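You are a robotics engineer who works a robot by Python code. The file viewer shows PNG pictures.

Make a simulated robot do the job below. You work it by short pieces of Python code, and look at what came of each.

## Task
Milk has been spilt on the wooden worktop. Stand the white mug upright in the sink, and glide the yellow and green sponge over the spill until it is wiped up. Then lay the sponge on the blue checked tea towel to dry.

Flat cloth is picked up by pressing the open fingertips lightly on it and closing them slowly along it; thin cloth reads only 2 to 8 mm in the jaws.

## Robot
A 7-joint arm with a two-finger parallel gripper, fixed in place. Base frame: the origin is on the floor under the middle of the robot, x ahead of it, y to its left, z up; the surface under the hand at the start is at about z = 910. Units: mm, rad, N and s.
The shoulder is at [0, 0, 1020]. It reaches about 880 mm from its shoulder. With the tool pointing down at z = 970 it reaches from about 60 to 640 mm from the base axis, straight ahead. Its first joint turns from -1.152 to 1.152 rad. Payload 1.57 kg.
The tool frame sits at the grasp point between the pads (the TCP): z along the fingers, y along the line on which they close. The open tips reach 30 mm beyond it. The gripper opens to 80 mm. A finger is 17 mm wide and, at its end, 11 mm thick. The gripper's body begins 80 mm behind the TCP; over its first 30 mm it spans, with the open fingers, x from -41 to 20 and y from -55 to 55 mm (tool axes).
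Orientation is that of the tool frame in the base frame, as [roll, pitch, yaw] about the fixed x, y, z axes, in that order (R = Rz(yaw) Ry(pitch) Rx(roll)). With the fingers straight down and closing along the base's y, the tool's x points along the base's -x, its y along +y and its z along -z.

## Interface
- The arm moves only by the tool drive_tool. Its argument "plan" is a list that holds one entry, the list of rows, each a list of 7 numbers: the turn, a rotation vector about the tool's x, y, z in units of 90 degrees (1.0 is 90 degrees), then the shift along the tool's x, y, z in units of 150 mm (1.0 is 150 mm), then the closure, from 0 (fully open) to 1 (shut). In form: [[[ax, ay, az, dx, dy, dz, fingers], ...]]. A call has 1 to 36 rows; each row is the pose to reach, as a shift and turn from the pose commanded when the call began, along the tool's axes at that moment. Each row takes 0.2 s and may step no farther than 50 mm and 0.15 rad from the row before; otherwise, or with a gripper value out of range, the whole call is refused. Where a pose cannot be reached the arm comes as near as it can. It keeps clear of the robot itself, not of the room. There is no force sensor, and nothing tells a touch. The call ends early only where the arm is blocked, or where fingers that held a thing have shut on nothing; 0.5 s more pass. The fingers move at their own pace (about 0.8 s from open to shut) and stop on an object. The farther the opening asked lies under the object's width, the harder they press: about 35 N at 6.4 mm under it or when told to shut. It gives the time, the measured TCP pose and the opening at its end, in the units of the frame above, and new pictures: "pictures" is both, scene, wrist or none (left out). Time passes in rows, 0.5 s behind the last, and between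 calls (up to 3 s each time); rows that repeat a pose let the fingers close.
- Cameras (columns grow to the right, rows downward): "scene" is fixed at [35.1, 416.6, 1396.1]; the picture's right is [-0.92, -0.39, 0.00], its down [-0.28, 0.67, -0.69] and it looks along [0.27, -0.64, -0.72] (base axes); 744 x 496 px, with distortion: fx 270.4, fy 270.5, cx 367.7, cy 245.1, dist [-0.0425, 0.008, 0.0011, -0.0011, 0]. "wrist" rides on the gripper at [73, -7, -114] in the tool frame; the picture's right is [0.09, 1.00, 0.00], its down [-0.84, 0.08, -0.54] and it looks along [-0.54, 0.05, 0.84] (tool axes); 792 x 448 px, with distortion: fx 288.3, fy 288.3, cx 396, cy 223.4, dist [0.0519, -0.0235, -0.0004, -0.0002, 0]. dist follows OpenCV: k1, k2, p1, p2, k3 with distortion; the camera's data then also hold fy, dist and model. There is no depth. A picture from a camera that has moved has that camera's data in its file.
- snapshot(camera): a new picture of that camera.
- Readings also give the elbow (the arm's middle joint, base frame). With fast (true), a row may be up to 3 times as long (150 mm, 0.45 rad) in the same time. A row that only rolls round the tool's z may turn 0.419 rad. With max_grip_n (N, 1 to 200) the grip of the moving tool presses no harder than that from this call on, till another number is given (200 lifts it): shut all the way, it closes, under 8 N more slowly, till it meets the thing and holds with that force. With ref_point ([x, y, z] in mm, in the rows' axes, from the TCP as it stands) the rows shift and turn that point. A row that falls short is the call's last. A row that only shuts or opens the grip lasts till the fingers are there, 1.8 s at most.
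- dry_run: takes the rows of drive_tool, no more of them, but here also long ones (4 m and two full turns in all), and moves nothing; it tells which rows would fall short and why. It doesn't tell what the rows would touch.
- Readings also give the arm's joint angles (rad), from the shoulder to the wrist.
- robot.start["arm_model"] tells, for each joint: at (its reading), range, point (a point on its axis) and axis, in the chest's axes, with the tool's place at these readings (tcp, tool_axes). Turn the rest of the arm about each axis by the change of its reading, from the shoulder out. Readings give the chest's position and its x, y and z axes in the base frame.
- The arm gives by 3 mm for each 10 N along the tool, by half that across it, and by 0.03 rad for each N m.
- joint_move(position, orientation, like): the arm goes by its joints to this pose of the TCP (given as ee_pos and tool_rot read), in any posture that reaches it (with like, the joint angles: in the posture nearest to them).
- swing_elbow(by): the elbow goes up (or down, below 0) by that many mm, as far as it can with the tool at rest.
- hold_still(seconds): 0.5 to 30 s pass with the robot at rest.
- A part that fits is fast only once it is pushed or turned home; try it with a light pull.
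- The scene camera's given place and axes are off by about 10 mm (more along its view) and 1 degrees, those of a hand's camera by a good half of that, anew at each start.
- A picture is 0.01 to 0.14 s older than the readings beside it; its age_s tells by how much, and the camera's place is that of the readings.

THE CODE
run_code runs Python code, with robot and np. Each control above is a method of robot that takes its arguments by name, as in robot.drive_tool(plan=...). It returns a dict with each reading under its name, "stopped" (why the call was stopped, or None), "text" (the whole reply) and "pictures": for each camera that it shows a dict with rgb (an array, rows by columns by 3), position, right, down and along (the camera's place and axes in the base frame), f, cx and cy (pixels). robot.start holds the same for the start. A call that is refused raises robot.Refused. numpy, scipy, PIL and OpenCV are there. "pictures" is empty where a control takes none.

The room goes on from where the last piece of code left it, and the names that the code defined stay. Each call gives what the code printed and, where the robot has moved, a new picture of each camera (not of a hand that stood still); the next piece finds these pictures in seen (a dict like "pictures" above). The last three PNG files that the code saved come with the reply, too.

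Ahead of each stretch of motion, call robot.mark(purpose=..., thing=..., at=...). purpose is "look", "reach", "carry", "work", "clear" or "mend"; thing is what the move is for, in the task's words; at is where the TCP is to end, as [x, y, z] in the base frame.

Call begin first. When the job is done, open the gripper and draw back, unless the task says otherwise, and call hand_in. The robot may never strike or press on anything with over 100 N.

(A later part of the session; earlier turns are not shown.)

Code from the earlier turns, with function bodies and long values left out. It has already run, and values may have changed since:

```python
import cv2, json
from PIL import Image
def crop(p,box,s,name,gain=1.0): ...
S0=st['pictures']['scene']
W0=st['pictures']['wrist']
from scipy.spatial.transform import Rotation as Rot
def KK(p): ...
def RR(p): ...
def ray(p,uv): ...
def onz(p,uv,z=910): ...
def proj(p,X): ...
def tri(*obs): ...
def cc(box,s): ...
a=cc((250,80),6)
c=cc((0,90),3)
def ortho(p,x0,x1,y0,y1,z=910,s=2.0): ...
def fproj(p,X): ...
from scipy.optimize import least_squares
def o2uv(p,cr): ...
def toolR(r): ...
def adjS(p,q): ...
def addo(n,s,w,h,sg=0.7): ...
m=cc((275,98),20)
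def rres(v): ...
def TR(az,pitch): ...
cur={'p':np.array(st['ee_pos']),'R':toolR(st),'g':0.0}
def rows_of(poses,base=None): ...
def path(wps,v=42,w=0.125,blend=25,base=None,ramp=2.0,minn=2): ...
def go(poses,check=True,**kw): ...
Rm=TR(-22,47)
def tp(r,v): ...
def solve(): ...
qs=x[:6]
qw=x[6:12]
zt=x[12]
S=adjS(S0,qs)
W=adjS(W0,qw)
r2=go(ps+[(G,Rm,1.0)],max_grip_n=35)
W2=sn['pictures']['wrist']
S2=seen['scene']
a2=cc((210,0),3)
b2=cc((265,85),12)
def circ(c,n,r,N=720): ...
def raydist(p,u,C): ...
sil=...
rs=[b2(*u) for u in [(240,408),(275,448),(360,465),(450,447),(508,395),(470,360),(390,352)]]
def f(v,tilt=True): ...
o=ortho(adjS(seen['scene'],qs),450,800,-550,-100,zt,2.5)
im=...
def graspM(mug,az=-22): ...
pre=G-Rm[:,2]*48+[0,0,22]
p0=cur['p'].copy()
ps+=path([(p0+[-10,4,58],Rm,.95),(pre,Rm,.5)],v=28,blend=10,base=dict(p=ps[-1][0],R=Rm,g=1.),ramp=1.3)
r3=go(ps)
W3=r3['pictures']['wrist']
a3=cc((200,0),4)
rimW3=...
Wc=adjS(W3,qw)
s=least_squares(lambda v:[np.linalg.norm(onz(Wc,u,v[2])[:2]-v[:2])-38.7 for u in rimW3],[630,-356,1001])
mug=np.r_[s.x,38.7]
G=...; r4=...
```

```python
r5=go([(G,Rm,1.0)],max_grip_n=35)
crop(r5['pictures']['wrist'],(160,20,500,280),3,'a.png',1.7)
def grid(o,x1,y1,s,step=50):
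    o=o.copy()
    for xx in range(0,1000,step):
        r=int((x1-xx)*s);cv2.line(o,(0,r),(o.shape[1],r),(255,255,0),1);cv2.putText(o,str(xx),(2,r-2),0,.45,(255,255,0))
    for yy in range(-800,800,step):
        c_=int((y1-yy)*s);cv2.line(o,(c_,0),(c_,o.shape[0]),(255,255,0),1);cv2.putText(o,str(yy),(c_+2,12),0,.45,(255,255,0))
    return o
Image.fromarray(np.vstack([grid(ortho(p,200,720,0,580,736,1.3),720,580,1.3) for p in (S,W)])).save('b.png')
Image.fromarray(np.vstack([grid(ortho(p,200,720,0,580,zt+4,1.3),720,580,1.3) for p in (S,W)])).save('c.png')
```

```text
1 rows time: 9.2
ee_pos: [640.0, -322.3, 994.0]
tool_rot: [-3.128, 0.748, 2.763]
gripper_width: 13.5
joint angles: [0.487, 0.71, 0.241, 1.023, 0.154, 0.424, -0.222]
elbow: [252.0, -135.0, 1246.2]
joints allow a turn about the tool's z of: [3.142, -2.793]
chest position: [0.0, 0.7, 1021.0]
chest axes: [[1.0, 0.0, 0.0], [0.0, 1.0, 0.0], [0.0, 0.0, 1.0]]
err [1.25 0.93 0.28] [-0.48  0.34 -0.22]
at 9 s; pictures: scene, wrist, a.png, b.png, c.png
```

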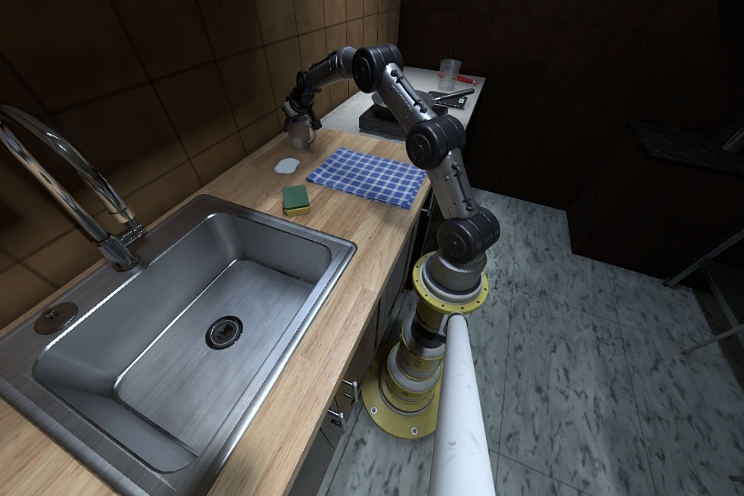

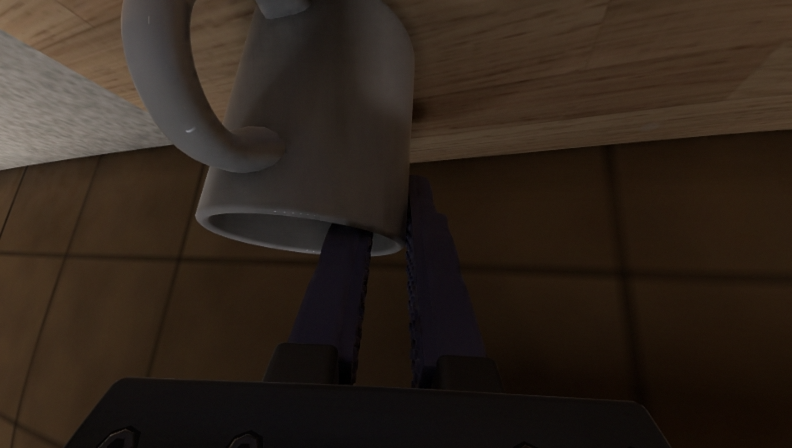

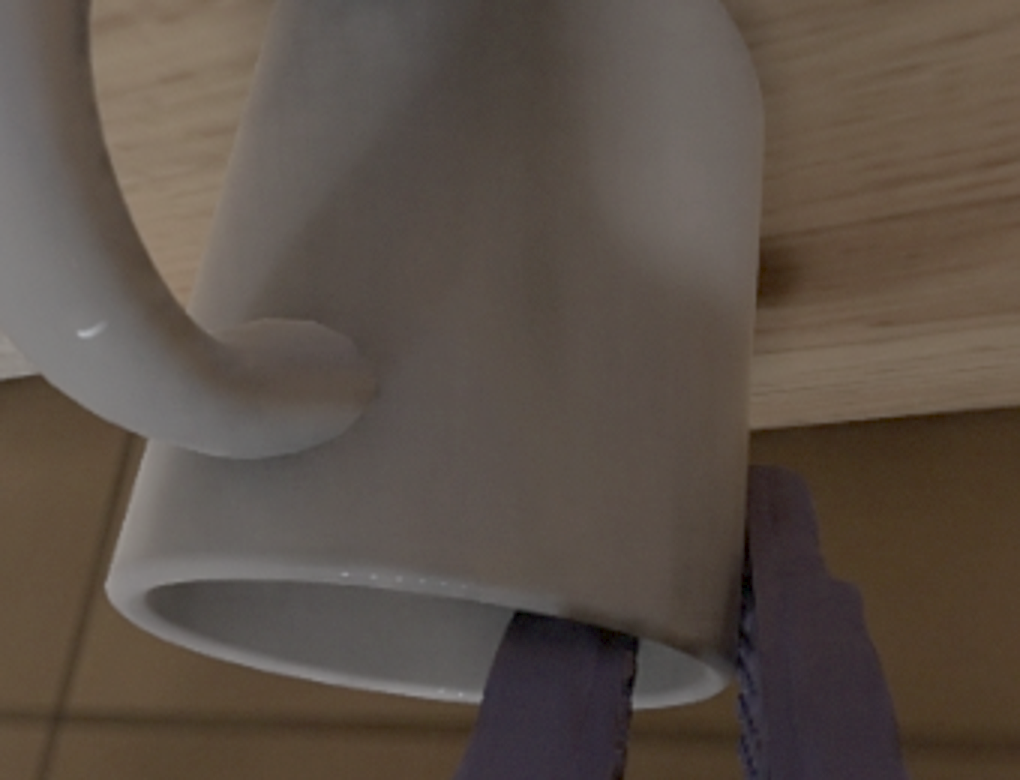

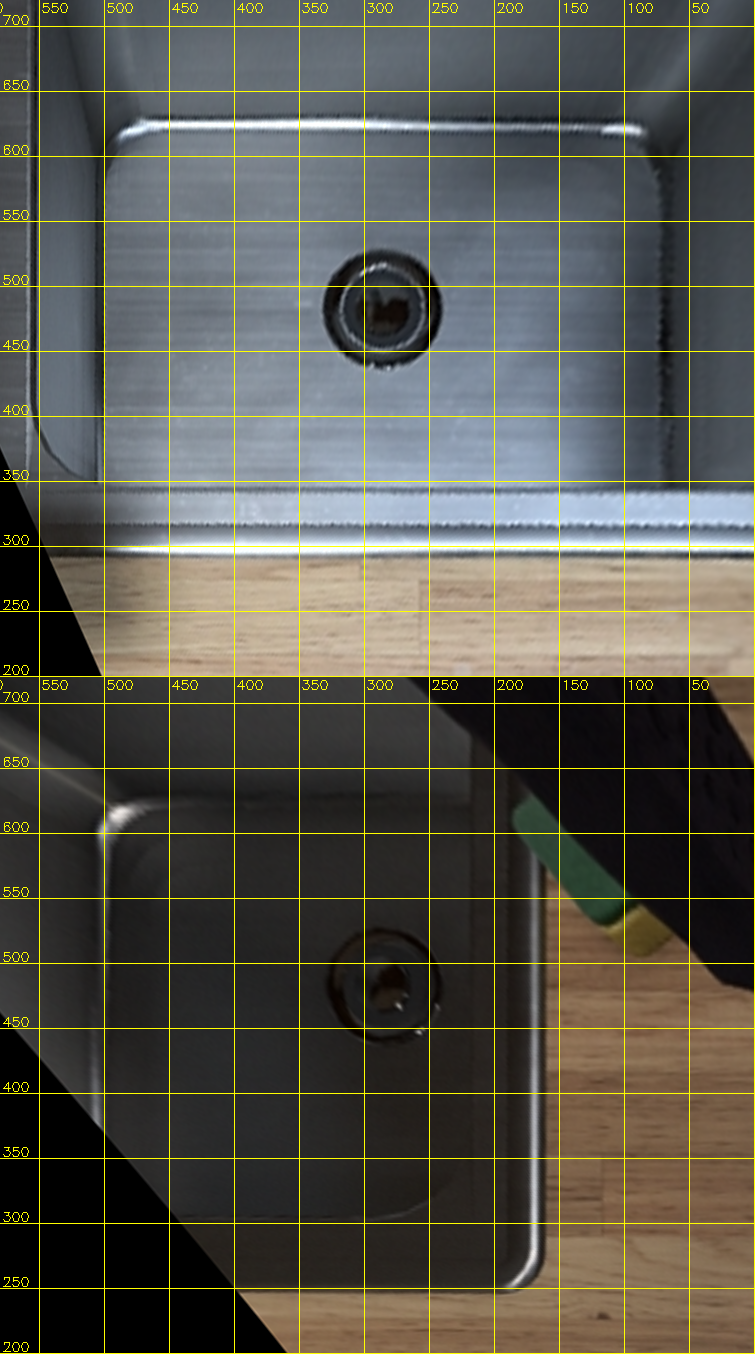

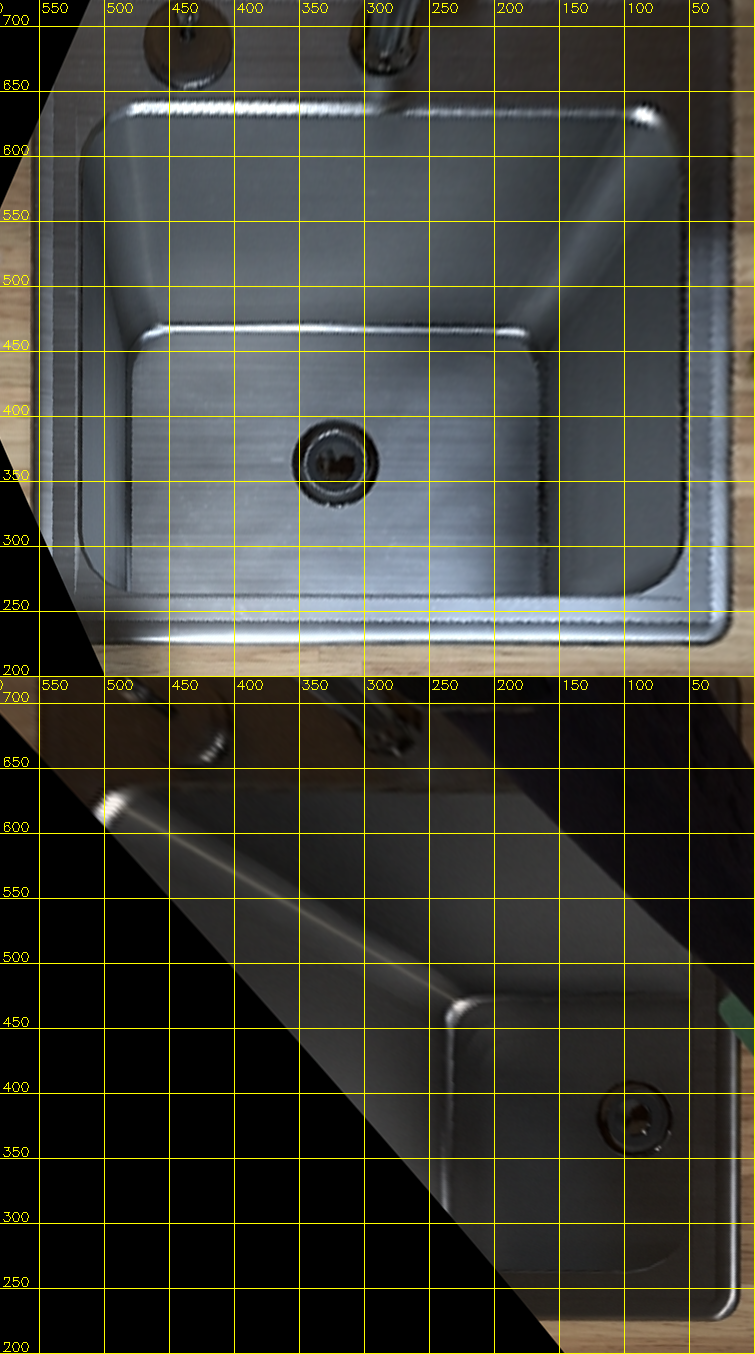

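```python
Rs=TR(12,47)
mug_in_tool=toolR(r5).T@(np.r_[mug[:2],zt]-np.array(r5['ee_pos']));print(mug_in_tool)
Pl=np.array([520,150,736])-Rs@mug_in_tool;print(Pl)
robot.mark(purpose='carry',thing='white mug',at=list(map(float,Pl)))
ps=path([(G+[-12,8,72],Rm,1.),((575,-70,1068),TR(-6,47),1.),((Pl[0],Pl[1]-22,1055),Rs,1.),((Pl[0],Pl[1]-14,1000),Rs,1.)],v=40,blend=22,ramp=2.5)
print(np.array([p for p,R,g in ps]))
r6=go(ps)
crop(r6['pictures']['wrist'],(0,0,792,448),2,'a.png',1.7)
```

```text
[ 54.97 -34.39  68.33]
[506.59 182.31 823.46]
[[ 637.48 -322.38 1001.35]
 [ 633.64 -319.64 1024.07]
 [ 626.37 -307.61 1057.19]
 [ 617.62 -271.86 1065.94]
 [ 609.64 -234.13 1066.47]
 [ 601.67 -196.4  1066.82]
 [ 593.71 -158.67 1067.17]
 [ 585.74 -120.93 1067.52]
 [ 577.5   -83.26 1067.65]
 [ 567.75  -45.97 1066.55]
 [ 556.89   -9.02 1064.56]
 [ 545.92   27.89 1062.47]
 [ 534.96   64.81 1060.39]
 [ 523.99  101.73 1058.29]
 [ 513.16  138.47 1054.3 ]
 [ 507.04  162.43 1030.12]
 [ 506.62  167.11 1007.55]
 [ 506.59  168.31 1000.  ]]
18 rows time: 13.1
ee_pos: [506.2, 170.3, 1000.9]
tool_rot: [3.137, 0.751, -2.934]
gripper_width: 9.6
joint angles: [-0.368, -0.012, 0.737, 1.534, -0.654, 0.175, 0.764]
elbow: [131.6, 51.4, 1325.5]
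joints allow a turn about the tool's z of: [2.618, -4.538]
chest position: [0.0, 0.7, 1021.0]
chest axes: [[1.0, 0.0, 0.0], [0.0, 1.0, 0.0], [0.0, 0.0, 1.0]]
err [-0.39  1.99  0.9 ] [0.19 0.01 0.07]
at 13 s; pictures: scene, wrist, a.png
```

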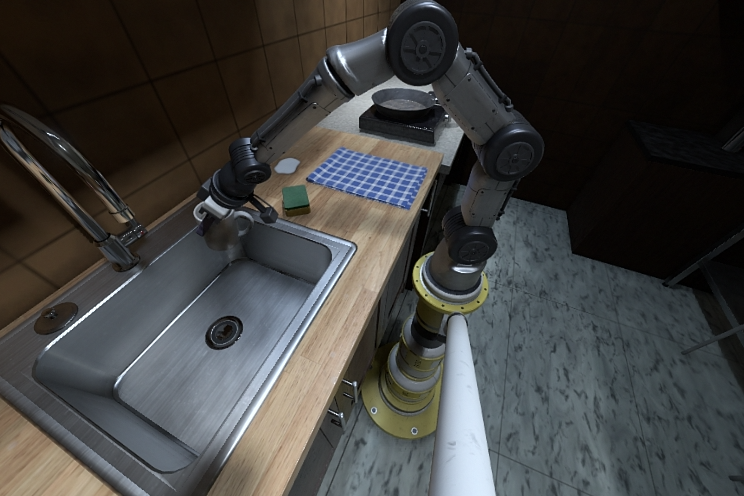

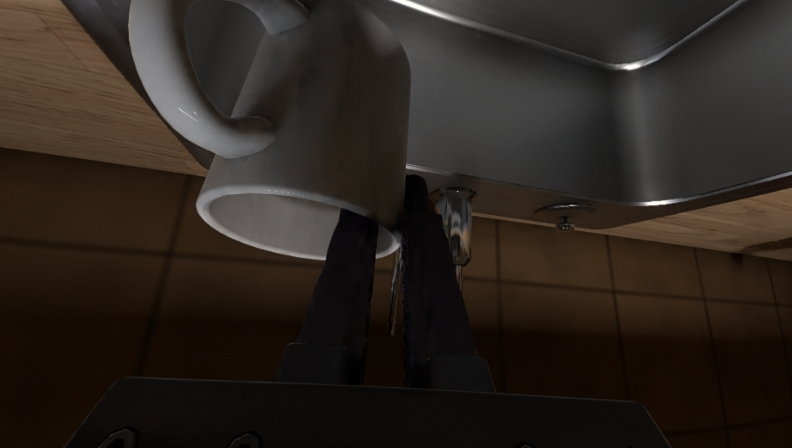

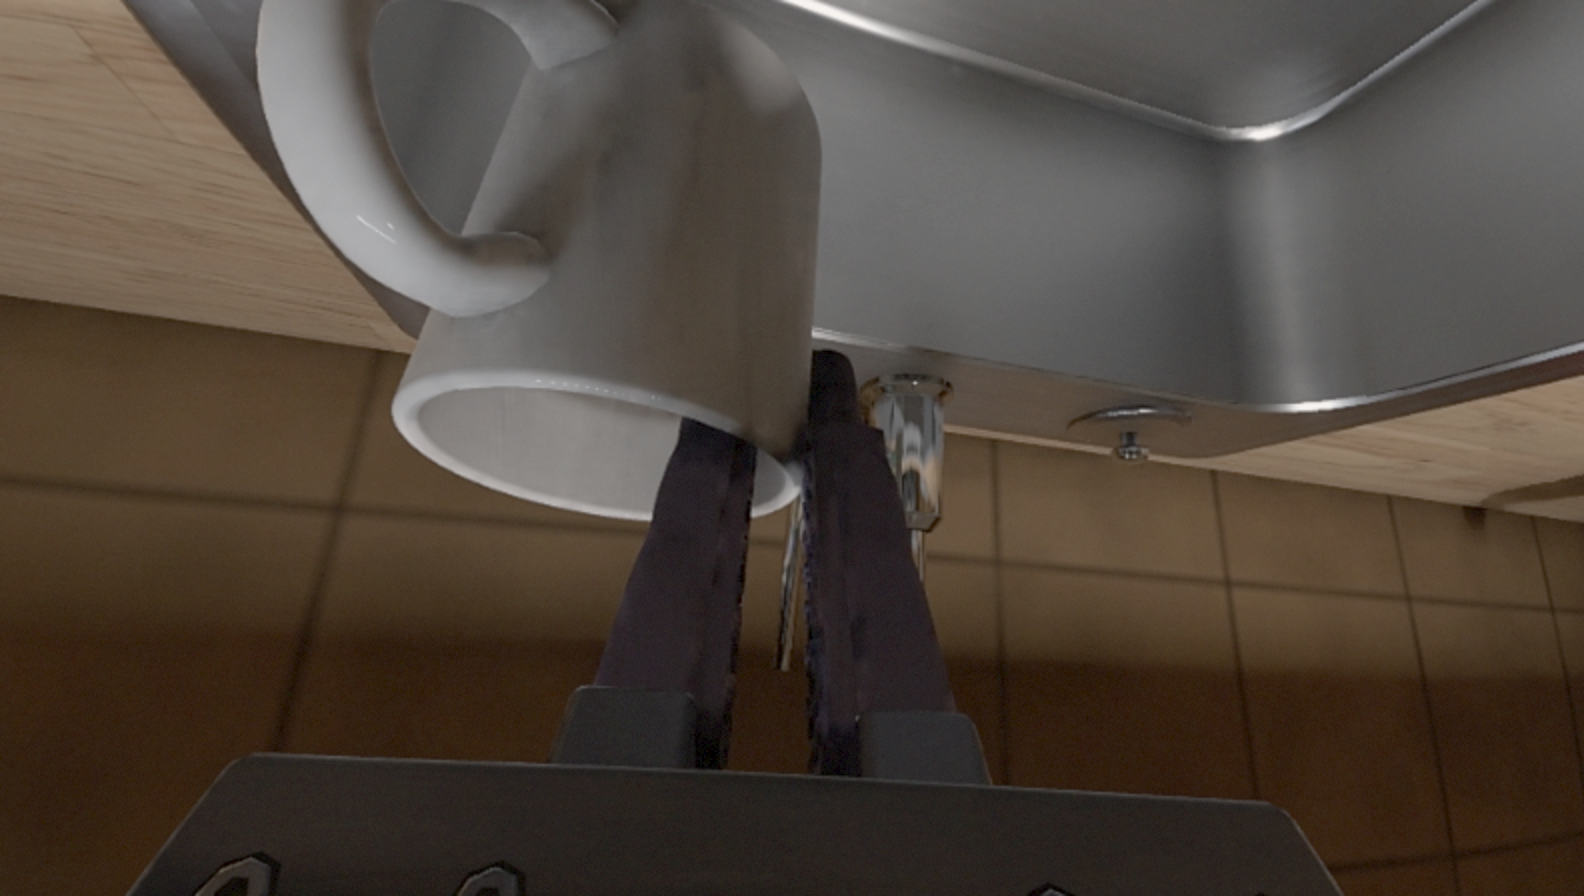

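```python
W6=r6['pictures']['wrist'];a6=cc((0,0),2);a5=cc((160,20),3)
print('drift',np.abs(seen['wrist']['rgb'].astype(int)-W6['rgb']).mean())
def fitmug(r,rim,side,rad=None):
    Wc=adjS(r['pictures']['wrist'],qw);c0=np.array(r['ee_pos'])+toolR(r)@mug_in_tool+[0,0,94]
    def f(v):
        n=np.array([v[3],v[4],1]);n/=np.linalg.norm(n);o=[]
        for u in rim:
            p,d=ray(Wc,u);X=p+d*((v[:3]-p)@n)/(d@n);X=v[:3]+(X-v[:3])/np.linalg.norm(X-v[:3])*38.7
            sg=np.sign(np.linalg.norm(p+d*((v[:3]-p)@n)/(d@n)-v[:3])-38.7)
            o.append(sg*raydist(Wc,u,circ(v[:3],n,38.7,6000)))
        for u in side:
            p,d=ray(Wc,u);k=np.cross(d,n);o.append(abs((v[:3]-p)@k)/np.linalg.norm(k)-v[5])
        return o
    s=least_squares(f,np.r_[c0,0,0,41],x_scale=[1,1,1,.01,.01,1],diff_step=None)
    n=np.array([s.x[3],s.x[4],1]);n/=np.linalg.norm(n);print(s.x,np.degrees(n[:2]),np.abs(s.fun).max());return s.x[:3],n
c5,n5=fitmug(r5,[a5(*u) for u in [(125,590),(170,570),(280,568),(400,578),(690,655),(715,678),(660,702),(450,694),(300,668),(180,630)]],[a5(*u) for u in [(268,20),(192,300),(145,445),(115,555),(764,140),(756,300),(750,440)]])
c6,n6=fitmug(r6,[a6(*u) for u in [(404,411),(430,387),(480,380),(560,383),(640,395),(790,485),(765,510),(630,513),(540,496),(455,460)]],[a6(*u) for u in [(528,72),(468,220),(425,320),(402,382),(821,170),(816,260),(812,330)]])
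print(tri((S,c(152,668)),(W,o2uv(W0,(122,113))),(adjS(W6,qw),a6(1130,455))))
print(tri((S,c(349,887)),(W,(520+755/4,80+808/4)),(adjS(W6,qw),a6(1263,132))))
Wc=adjS(W6,qw)
for z in (725,735,745): print(z,onz(Wc,a6(850,25),z),onz(Wc,a6(1100,97),z),onz(Wc,a6(1440,28),z),onz(S,c(500,712),z),onz(S,c(480,1030),z))
```

```text
drift 4.125643526034151
[ 632.59 -360.05 1001.76   -0.03   -0.01   40.33] [-1.61 -0.64] 0.9499263636356687
[ 521.41  134.37 1006.36   -0.14   -0.07   40.09] [-7.78 -4.12] 0.9673909938036118
(array([678.34, 433.14, 933.37]), [0.5, 0.8, 1.1])
(array([610.99, 484.87, 740.08]), [0.3, 1.6, 1.8])
725 [635.51 223.08 725.  ] [632.23 384.56 725.  ] [540.87 515.32 725.  ] [637.49 336.15 725.  ] [454.51 510.19 725.  ]
735 [627.52 220.38 735.  ] [624.35 376.58 735.  ] [535.98 503.07 735.  ] [628.47 337.43 735.  ] [448.26 508.85 735.  ]
745 [619.54 217.69 745.  ] [616.47 368.6  745.  ] [531.09 490.82 745.  ] [619.46 338.71 745.  ] [442.01 507.51 745.  ]
at 13 s; pictures: none, as the robot has not moved
```

```python
R6=toolR(r6);k=np.cross(n6,[0,0,1]);Rfix=Rot.from_rotvec(k/np.linalg.norm(k)*np.arcsin(np.linalg.norm(k))).as_matrix()
base_t=R6.T@(c6-94*n6-np.array(r6['ee_pos']))
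Rp=Rfix@R6
Pl=np.array([520,152,735.])-Rp@base_t;print(Pl,Rp[:,2],'cam',Pl+Rp@[85,-7,-130])
robot.mark(purpose='carry',thing='white mug',at=list(map(float,Pl)))
ps=path([(Pl+[0,0,60],Rp,1.),(Pl+[0,0,10],Rp,1.)],v=34,blend=15,ramp=1.8)+[(Pl+[0,0,5],Rp,1.),(Pl+[0,0,2],Rp,1.),(Pl,Rp,1.)]
print(np.array([p[2] for p,R,g in ps]))
r7=go(ps)
crop(r7['pictures']['wrist'],(0,0,792,448),2,'a.png',1.7)
crop(r7['pictures']['scene'],(200,220,320,330),8,'b.png',1.5)
```

```text
[504.01 187.52 823.09] [ 0.56  0.09 -0.82] cam [364.56 152.47 882.25]
[991.09 964.8  932.86 900.89 868.65 842.05 833.09 828.09 825.09 823.09]
10 rows time: 15.4
ee_pos: [506.4, 187.9, 825.6]
tool_rot: [-3.093, 0.608, -2.905]
gripper_width: 9.6
joint angles: [-0.417, 0.103, 1.281, 1.056, -0.951, 0.183, 1.091]
elbow: [187.5, 83.9, 1209.1]
joints allow a turn about the tool's z of: [2.443, -5.585]
chest position: [0.0, 0.7, 1021.0]
chest axes: [[1.0, 0.0, 0.0], [0.0, 1.0, 0.0], [0.0, 0.0, 1.0]]
err [2.39 0.38 2.51] [ 0.   -0.35 -0.25]
at 15 s; pictures: scene, wrist, a.png, b.png
```

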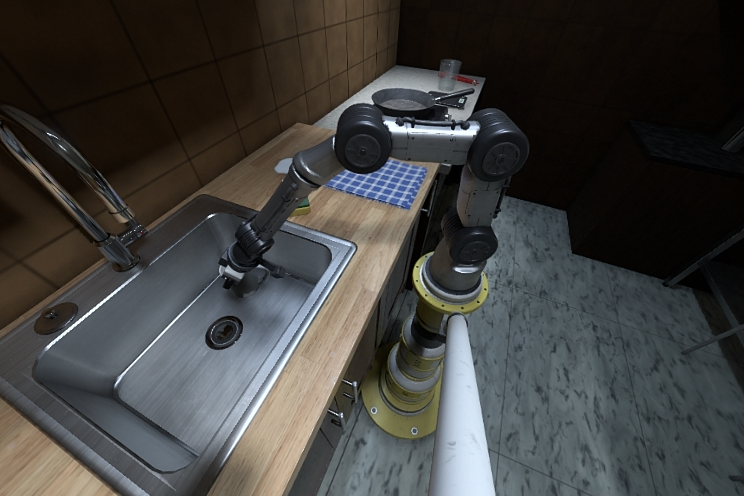

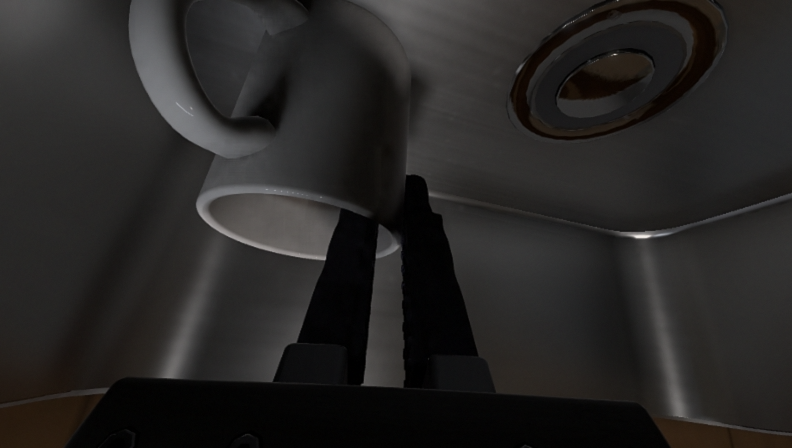

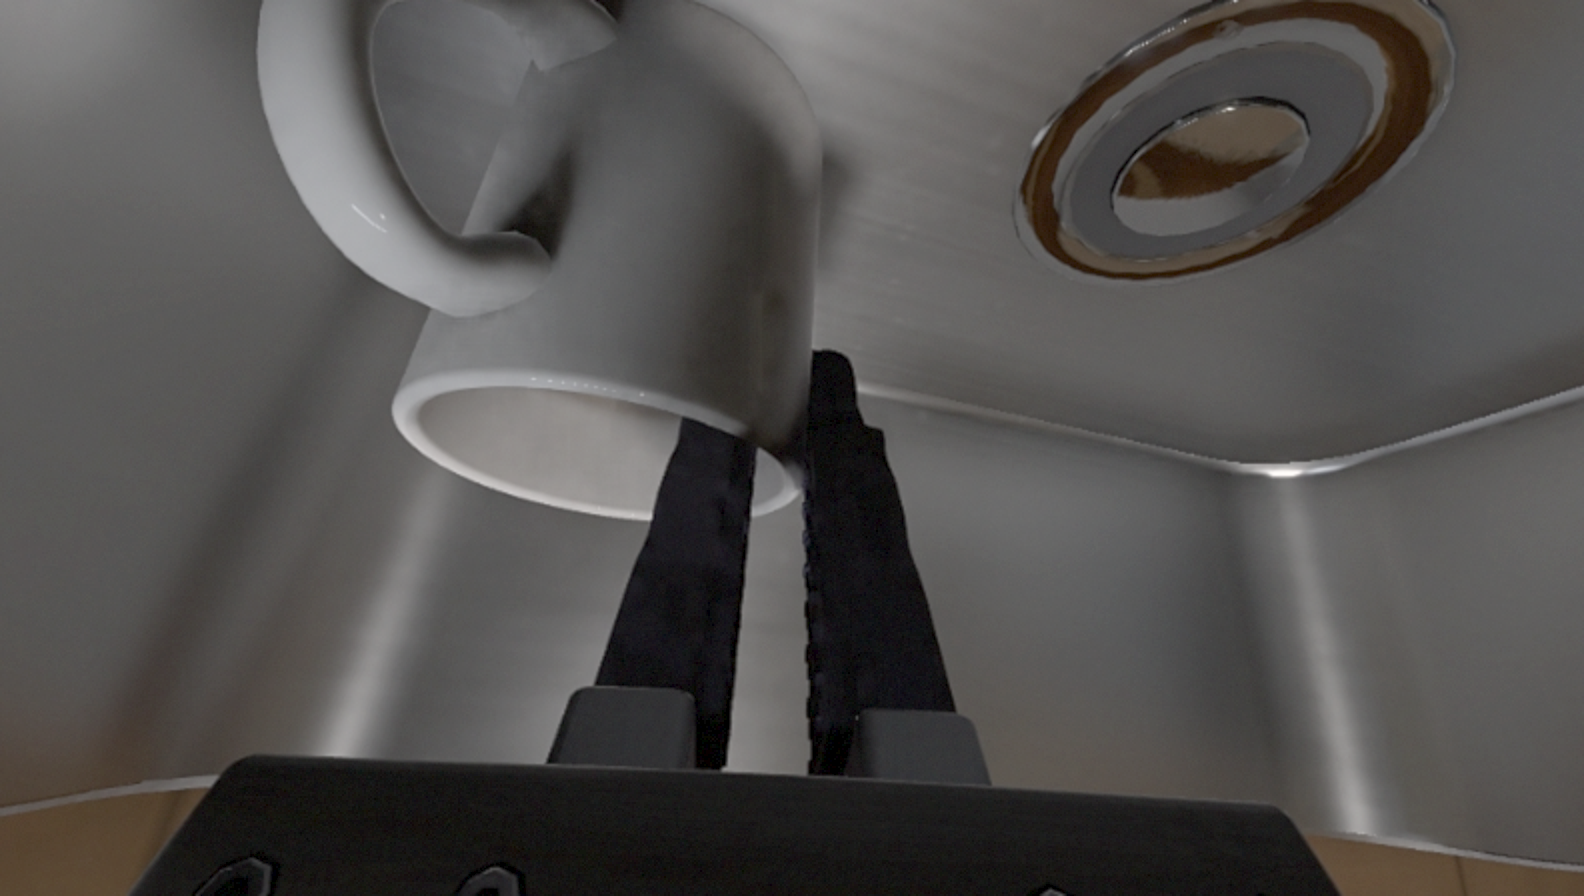

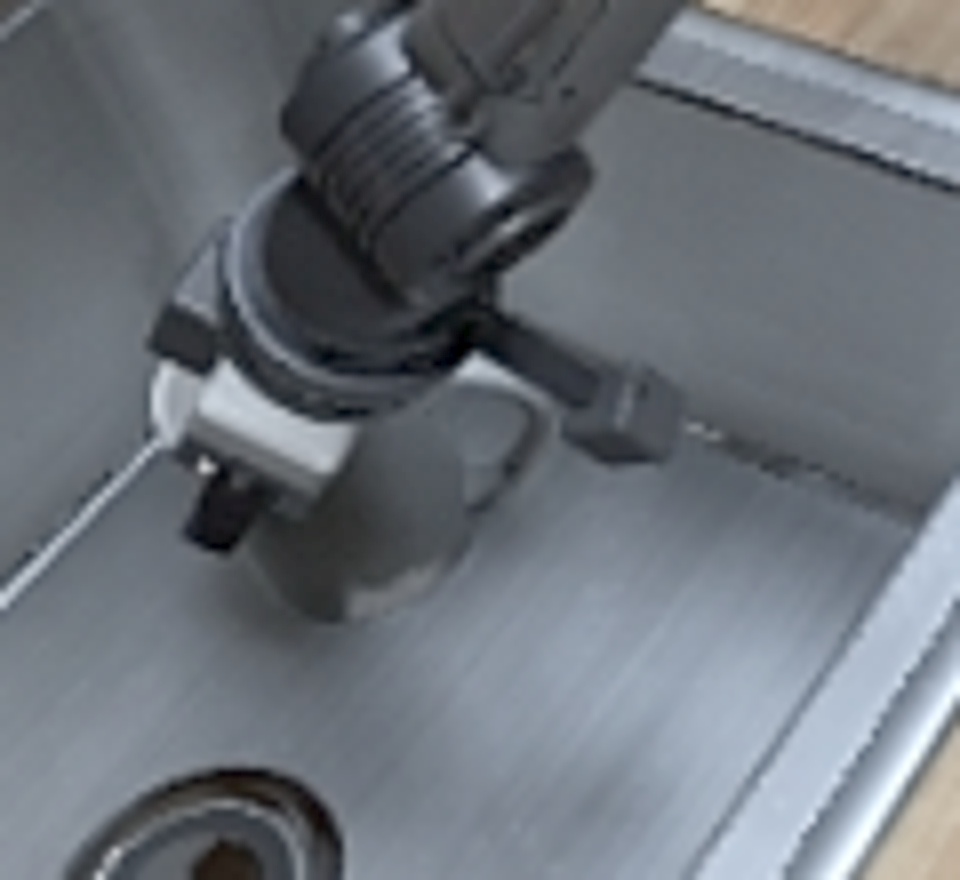

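```python
W7=r7['pictures']['wrist'];Wc=adjS(W7,qw);a0=cc((520,80),4)
d7=[a6(*u) for u in [(1013,215),(1030,160),(1085,85),(1150,30),(1205,2),(1435,3),(1456,50),(1440,120),(1385,190),(1290,248),(1190,279),(1110,284),(1040,262)]]
dS=[c(*u) for u in [(615,745),(628,708),(660,684),(697,677),(722,690),(729,715),(715,750),(682,774),(648,780),(623,768)]]
dW=[a0(*u) for u in [(444,625),(465,578),(520,538),(585,524),(625,538),(635,570),(612,615),(560,652),(500,668),(458,655)]]
for use in ([(Wc,d7),(S,dS),(W,dW)],[(Wc,d7),(S,dS)],[(Wc,d7),(W,dW)]):
    s=least_squares(lambda v:[np.linalg.norm(onz(p,u,v[2])[:2]-v[:2])-v[3] for p,us in use for u in us],[483,286,735,45]);print(s.x,np.std(s.fun))
print('mug base',tp(r7,base_t))
print(tri((S,c(349,887)),(adjS(W6,qw),a6(1263,132)),(Wc,a6(1284,470))))
```

```text
[481.54 286.2  736.59  45.86] 1.6964032617781477
[480.52 286.54 738.12  46.16] 0.603171582167427
[480.31 284.2  738.58  45.2 ] 1.962981246367391
mug base [522.78 152.32 737.61]
(array([611.36, 484.72, 740.  ]), [0.6, 1.4, 1.2])
at 15 s; pictures: none, as the robot has not moved
```

```python
sc=np.array([onz(S,u,zt+30) for u in [a(192,646),a(329,627),a(358,751),a(206,775)]]);print(sc)
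spc=sc.mean(0);lv=(sc[0]+sc[1]-sc[2]-sc[3])/2;saz=np.degrees(np.arctan2(lv[1],lv[0]));print(spc,saz,np.linalg.norm(lv),np.linalg.norm(sc[0]-sc[1]))
Rg=TR(saz,75);fv=lv/np.linalg.norm(lv)
Gs=np.r_[spc[:2],zt+40]-5.5*fv;preS=Gs-Rg[:,2]*62
P2=Pl+[0,0,-2]
out1=P2-Rp[:,2]*50+[0,0,22]
ps=path([(out1,Rp,.56),((468,160,995),TR(0,62),.4),((440,40,1025),TR(-35,72),0.),(preS,Rg,0.)],v=40,blend=16,base=dict(p=P2,R=Rp,g=.56),ramp=2.5)
print(np.array([p for p,R,g in ps]))
print(robot.dry_run(plan=[rows_of(ps)])['text'])
robot.mark(purpose='clear',thing='white mug',at=list(map(float,out1)))
r8=go([(P2,Rp,1.),(P2,Rp,.56)]+path([(out1,Rp,.56)],v=30,base=dict(p=P2,R=Rp,g=.56),ramp=1.5))
crop(r8['pictures']['wrist'],(0,0,792,448),2,'a.png',1.7)
```

```text
[[ 505.53  -70.47  936.87]
 [ 454.96 -109.79  936.87]
 [ 392.98  -34.95  936.87]
 [ 444.13    5.61  936.87]]
[449.4  -52.4  936.87] -50.73457143762424 97.4682019470501 64.04880515160329
[[ 500.95  187.03  827.98]
 [ 491.83  185.58  848.57]
 [ 478.92  182.59  881.64]
 [ 473.57  176.01  918.1 ]
 [ 470.9   168.38  954.73]
 [ 467.57  157.55  989.68]
 [ 462.55  136.65 1000.8 ]
 [ 457.38  114.5  1006.38]
 [ 452.21   92.33 1011.92]
 [ 447.04   70.17 1017.46]
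 [ 442.03   47.54 1022.38]
 [ 438.9    19.54 1019.94]
 [ 437.18  -10.44 1012.85]
 [ 436.12  -29.42 1008.28]
 [ 435.76  -35.72 1006.76]]
every row is in reach
6 rows time: 17.1
ee_pos: [476.2, 185.3, 887.5]
tool_rot: [-3.091, 0.602, -2.9]
gripper_width: 35.5
joint angles: [-0.442, 0.0, 1.075, 1.347, -0.883, 0.211, 1.038]
elbow: [159.1, 74.7, 1268.8]
joints allow a turn about the tool's z of: [2.443, -5.236]
chest position: [0.0, 0.7, 1021.0]
chest axes: [[1.0, 0.0, 0.0], [0.0, 1.0, 0.0], [0.0, 0.0, 1.0]]
err [0.22 2.23 3.25] [-0.17 -0.04 -0.02]
at 17 s; pictures: scene, wrist, a.png
```

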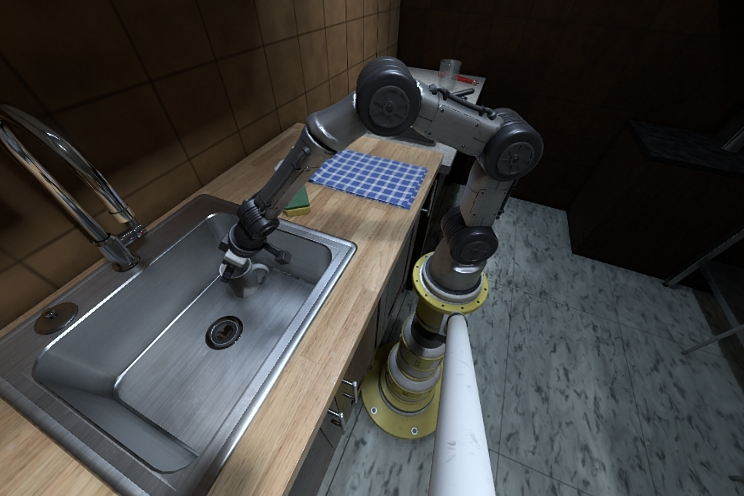

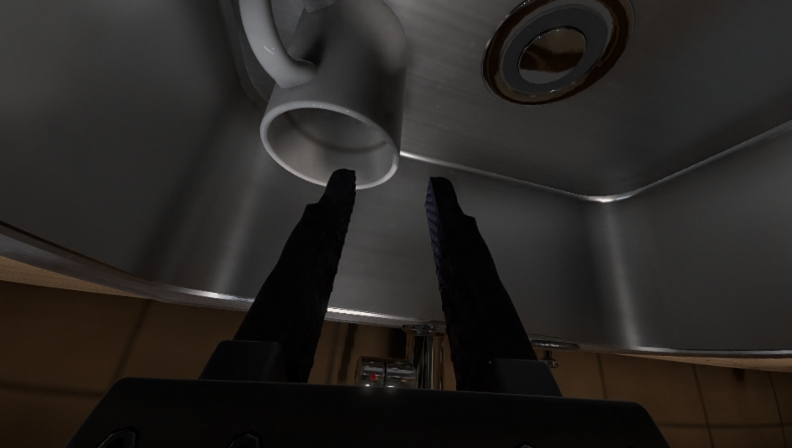

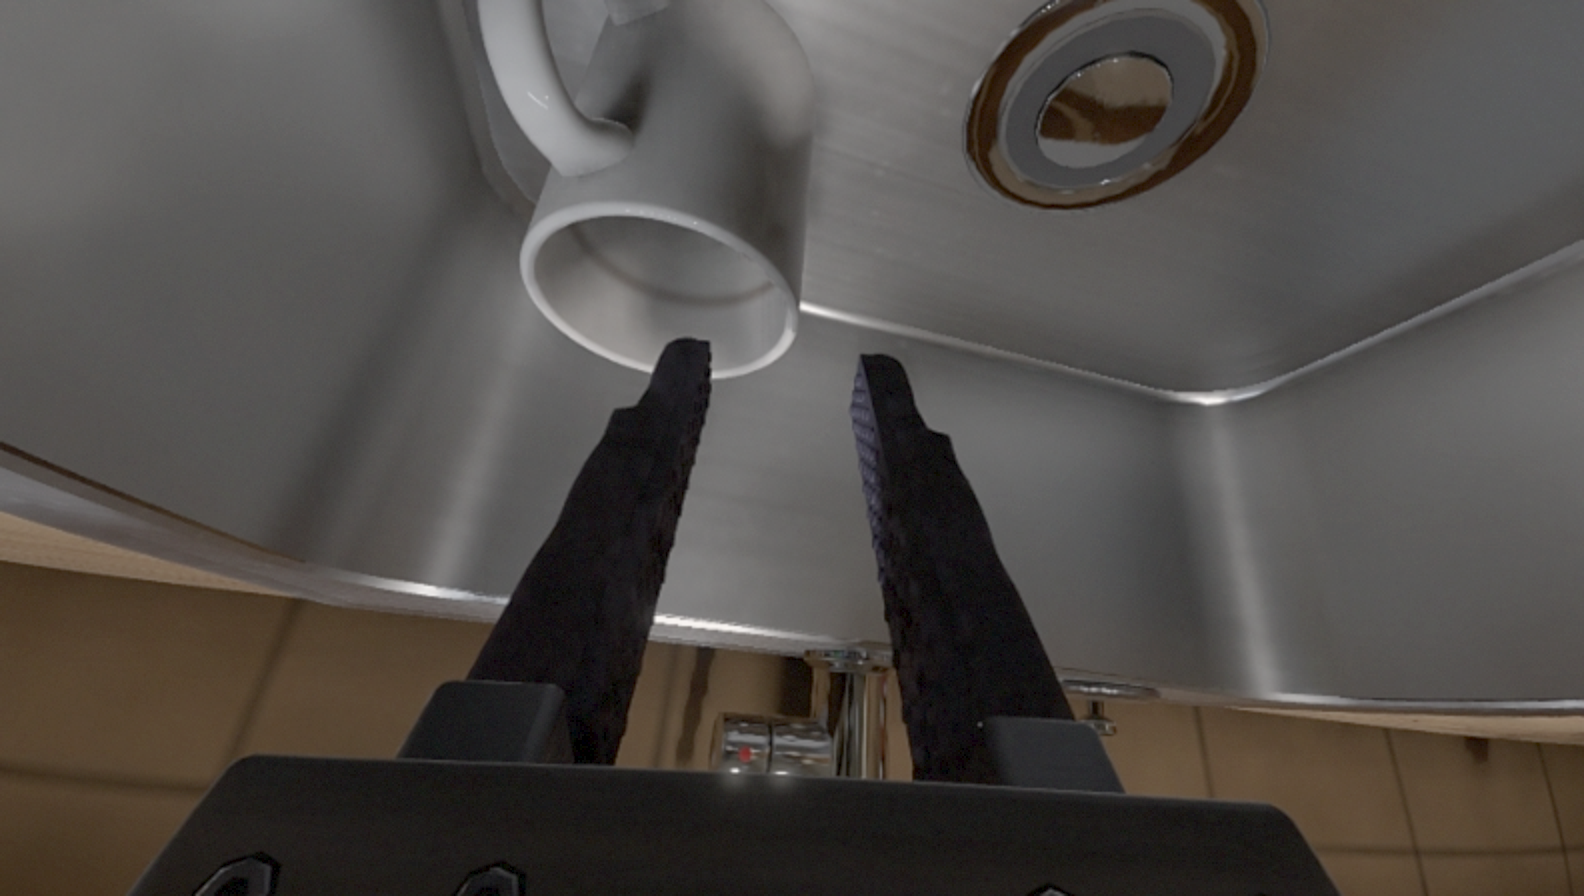

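```python
robot.mark(purpose='reach',thing='yellow and green sponge',at=list(map(float,Gs)))
ps=path([((462,140,1000),TR(-8,64),.3),((440,20,1022),TR(-38,72),0.),(preS,Rg,0.)],v=42,w=.135,blend=18,ramp=2)
r9=go(ps)
crop(r9['pictures']['wrist'],(250,0,550,260),4,'a.png',1.3)
crop(r9['pictures']['scene'],(255,135,345,225),11,'b.png',1.3)
```

```text
11 rows time: 19.8
ee_pos: [434.7, -33.4, 1008.3]
tool_rot: [-3.142, 0.258, 2.256]
gripper_width: 77.7
joint angles: [-0.024, 0.024, 0.574, 1.497, -0.26, 0.901, 1.058]
elbow: [133.2, 2.9, 1339.9]
joints allow a turn about the tool's z of: [1.92, -4.014]
chest position: [0.0, 0.7, 1021.0]
chest axes: [[1.0, 0.0, 0.0], [0.0, 1.0, 0.0], [0.0, 0.0, 1.0]]
err [-1.06  2.32  1.54] [ 0.18  0.12 -0.  ]
at 20 s; pictures: scene, wrist, a.png, b.png
```

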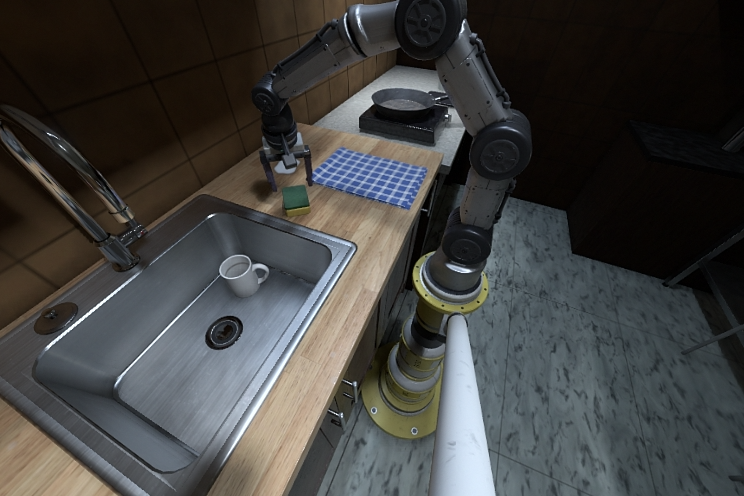

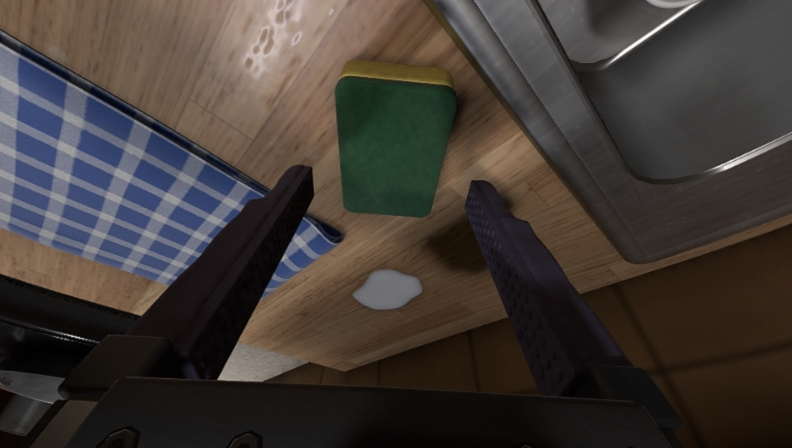

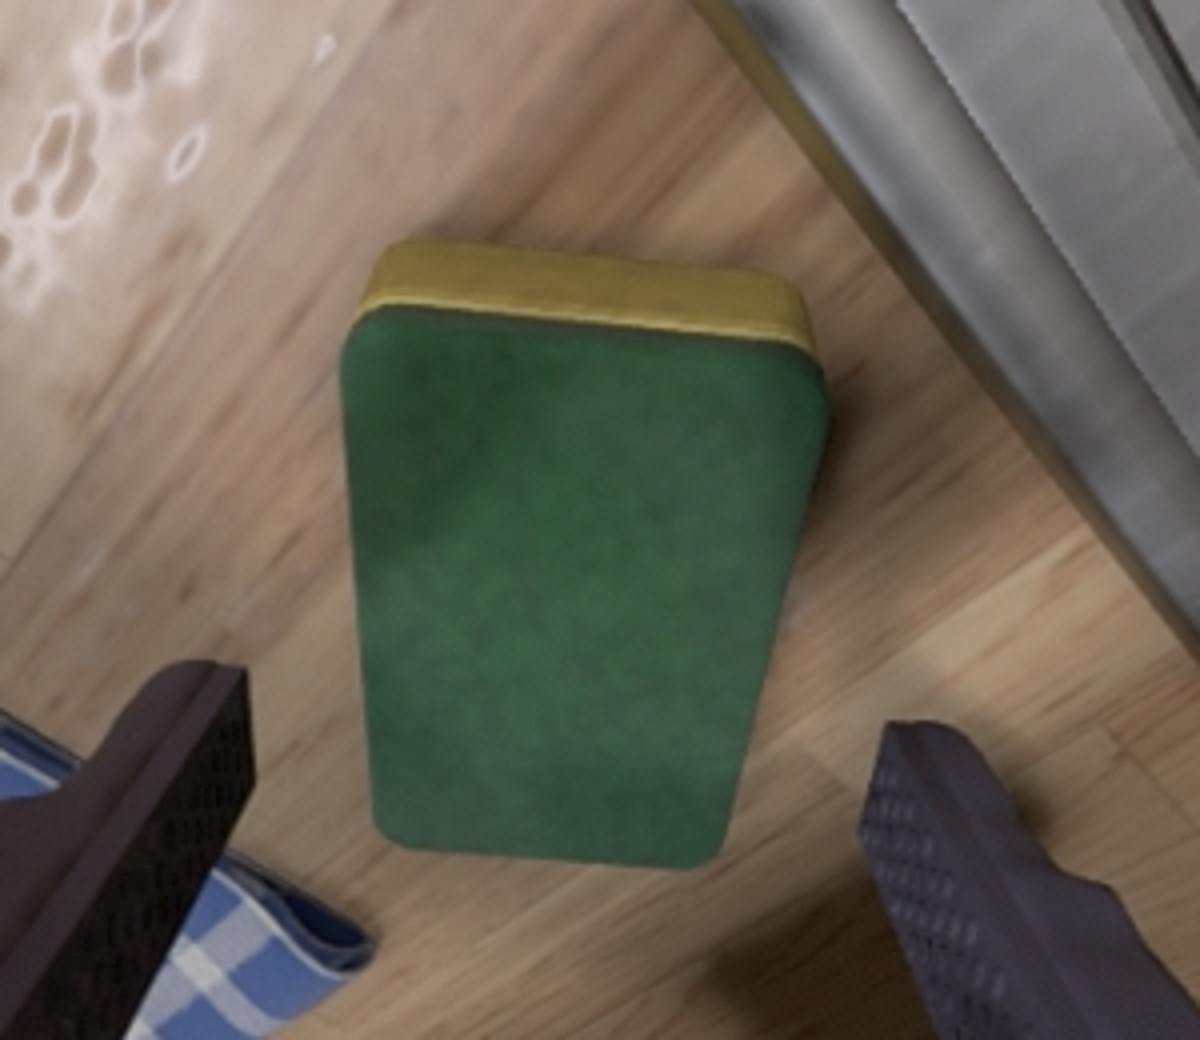

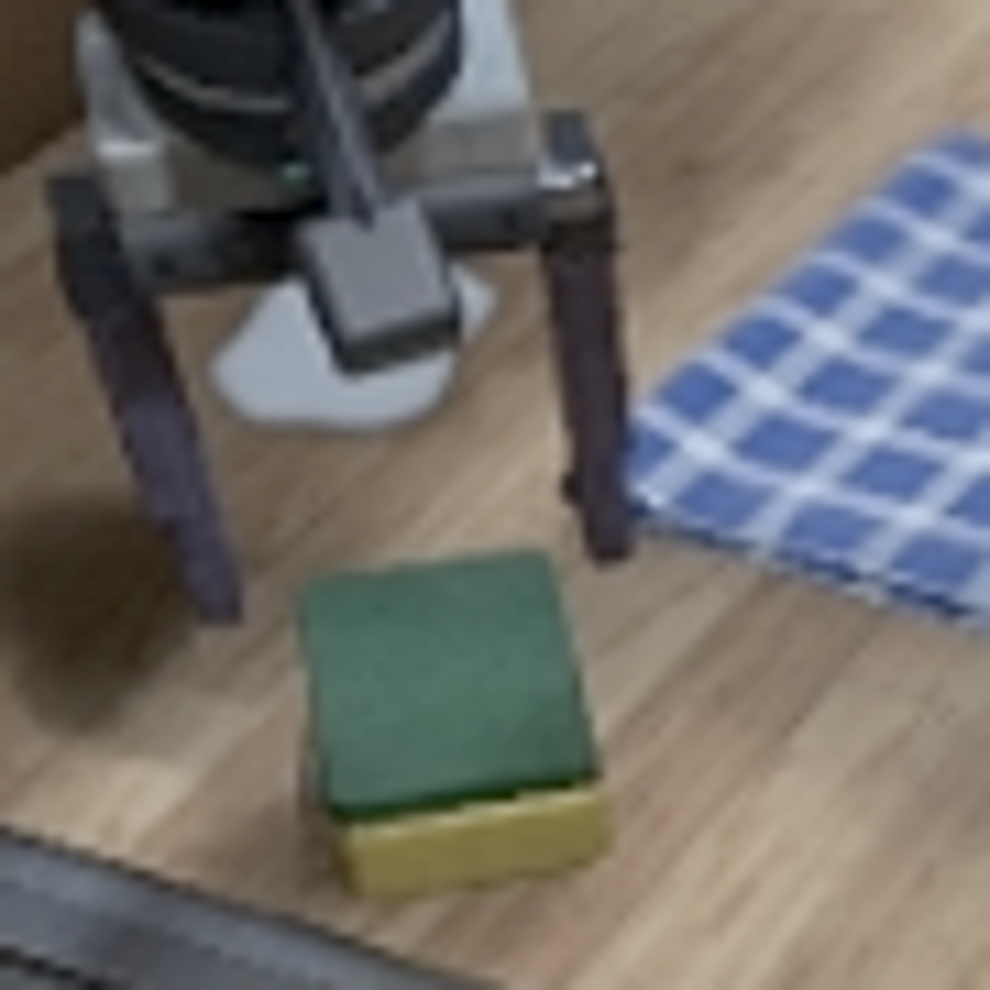

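```python
W9=r9['pictures']['wrist'];Wc=adjS(W9,qw);a9=cc((250,0),4);b9=cc((255,135),11)
cw=[a9(718,872),a9(376,846),a9(339,310),a9(838,352)];cs=[b9(299,577),b9(546,545),b9(600,765),b9(322,808)]
for u,v in zip(cw,cs): print(tri((Wc,u),(S,v)))
print('bottom',tri((Wc,a9(795,272)),(S,b9(352,902))),tri((Wc,a9(390,237)),(S,b9(610,853))))
print('tips',fproj(S,tp(r9,[8,45,30])),b9(220,624),fproj(S,tp(r9,[8,-45,30])),b9(611,562))
def hp(o):
    g=np.log(o.astype(np.float32).mean(2)+5);return cv2.GaussianBlur(g,(0,0),1.5)-cv2.GaussianBlur(g,(0,0),10)
def shift(pa,pb,box,z):
    A=hp(ortho(pa,*box,z,2));B=hp(ortho(pb,*box,z,2));M=cv2.matchTemplate(A,B[24:-24,24:-24],cv2.TM_CCOEFF_NORMED);i=np.unravel_index(M.argmax(),M.shape);return (np.array(i)-24)/2,round(float(M.max()),2)
for z in (902,905,908,911,914):
    print(z,shift(W,Wc,(520,660,-290,-140),z),shift(W,Wc,(320,400,-150,-60),z),shift(S,Wc,(520,660,-290,-140),z),shift(W,adjS(r4['pictures']['wrist'],qw),(660,750,-290,-140),z))
Image.fromarray(np.vstack([grid(ortho(p,370,680,-330,40,908,2.2),680,40,2.2) for p in (W,Wc)])).save('a.png')
```

```text
(array([490.5 , -58.58, 948.62]), [2.6, 2.6])
(array([438.24, -88.63, 955.67]), [1.0, 1.0])
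(array([387.4 , -28.75, 945.88]), [0.8, 0.8])
(array([435.46,   9.8 , 944.96]), [3.2, 3.2])
bottom (array([435.7 ,   7.31, 914.43]), [3.7, 3.7]) (array([389.69, -28.93, 917.73]), [0.4, 0.4])
tips [[274.66 191.31]] (274.54545454545456, 191.27272727272728) [[310.28 185.82]] (310.0909090909091, 185.63636363636363)
902 (array([-7. , -6.5]), 0.94) (array([-8. , -9.5]), 0.1) (array([-8.,  1.]), 0.87) (array([-1. ,  5.5]), 0.35)
905 (array([-7., -2.]), 0.95) (array([-12. ,   9.5]), 0.1) (array([-8.,  1.]), 0.87) (array([-0.5,  5. ]), 0.38)
908 (array([-7. ,  2.5]), 0.94) (array([-11.5,  10. ]), 0.1) (array([-8.,  1.]), 0.85) (array([-0.5,  3. ]), 0.36)
911 (array([-7.,  7.]), 0.91) (array([ -6., -12.]), 0.1) (array([-8. ,  1.5]), 0.82) (array([-0.5,  1. ]), 0.34)
914 (array([-7., 12.]), 0.87) (array([ -4., -12.]), 0.14) (array([-8.5,  1.5]), 0.78) (array([-1.,  0.]), 0.34)
at 20 s; pictures: a.png
```

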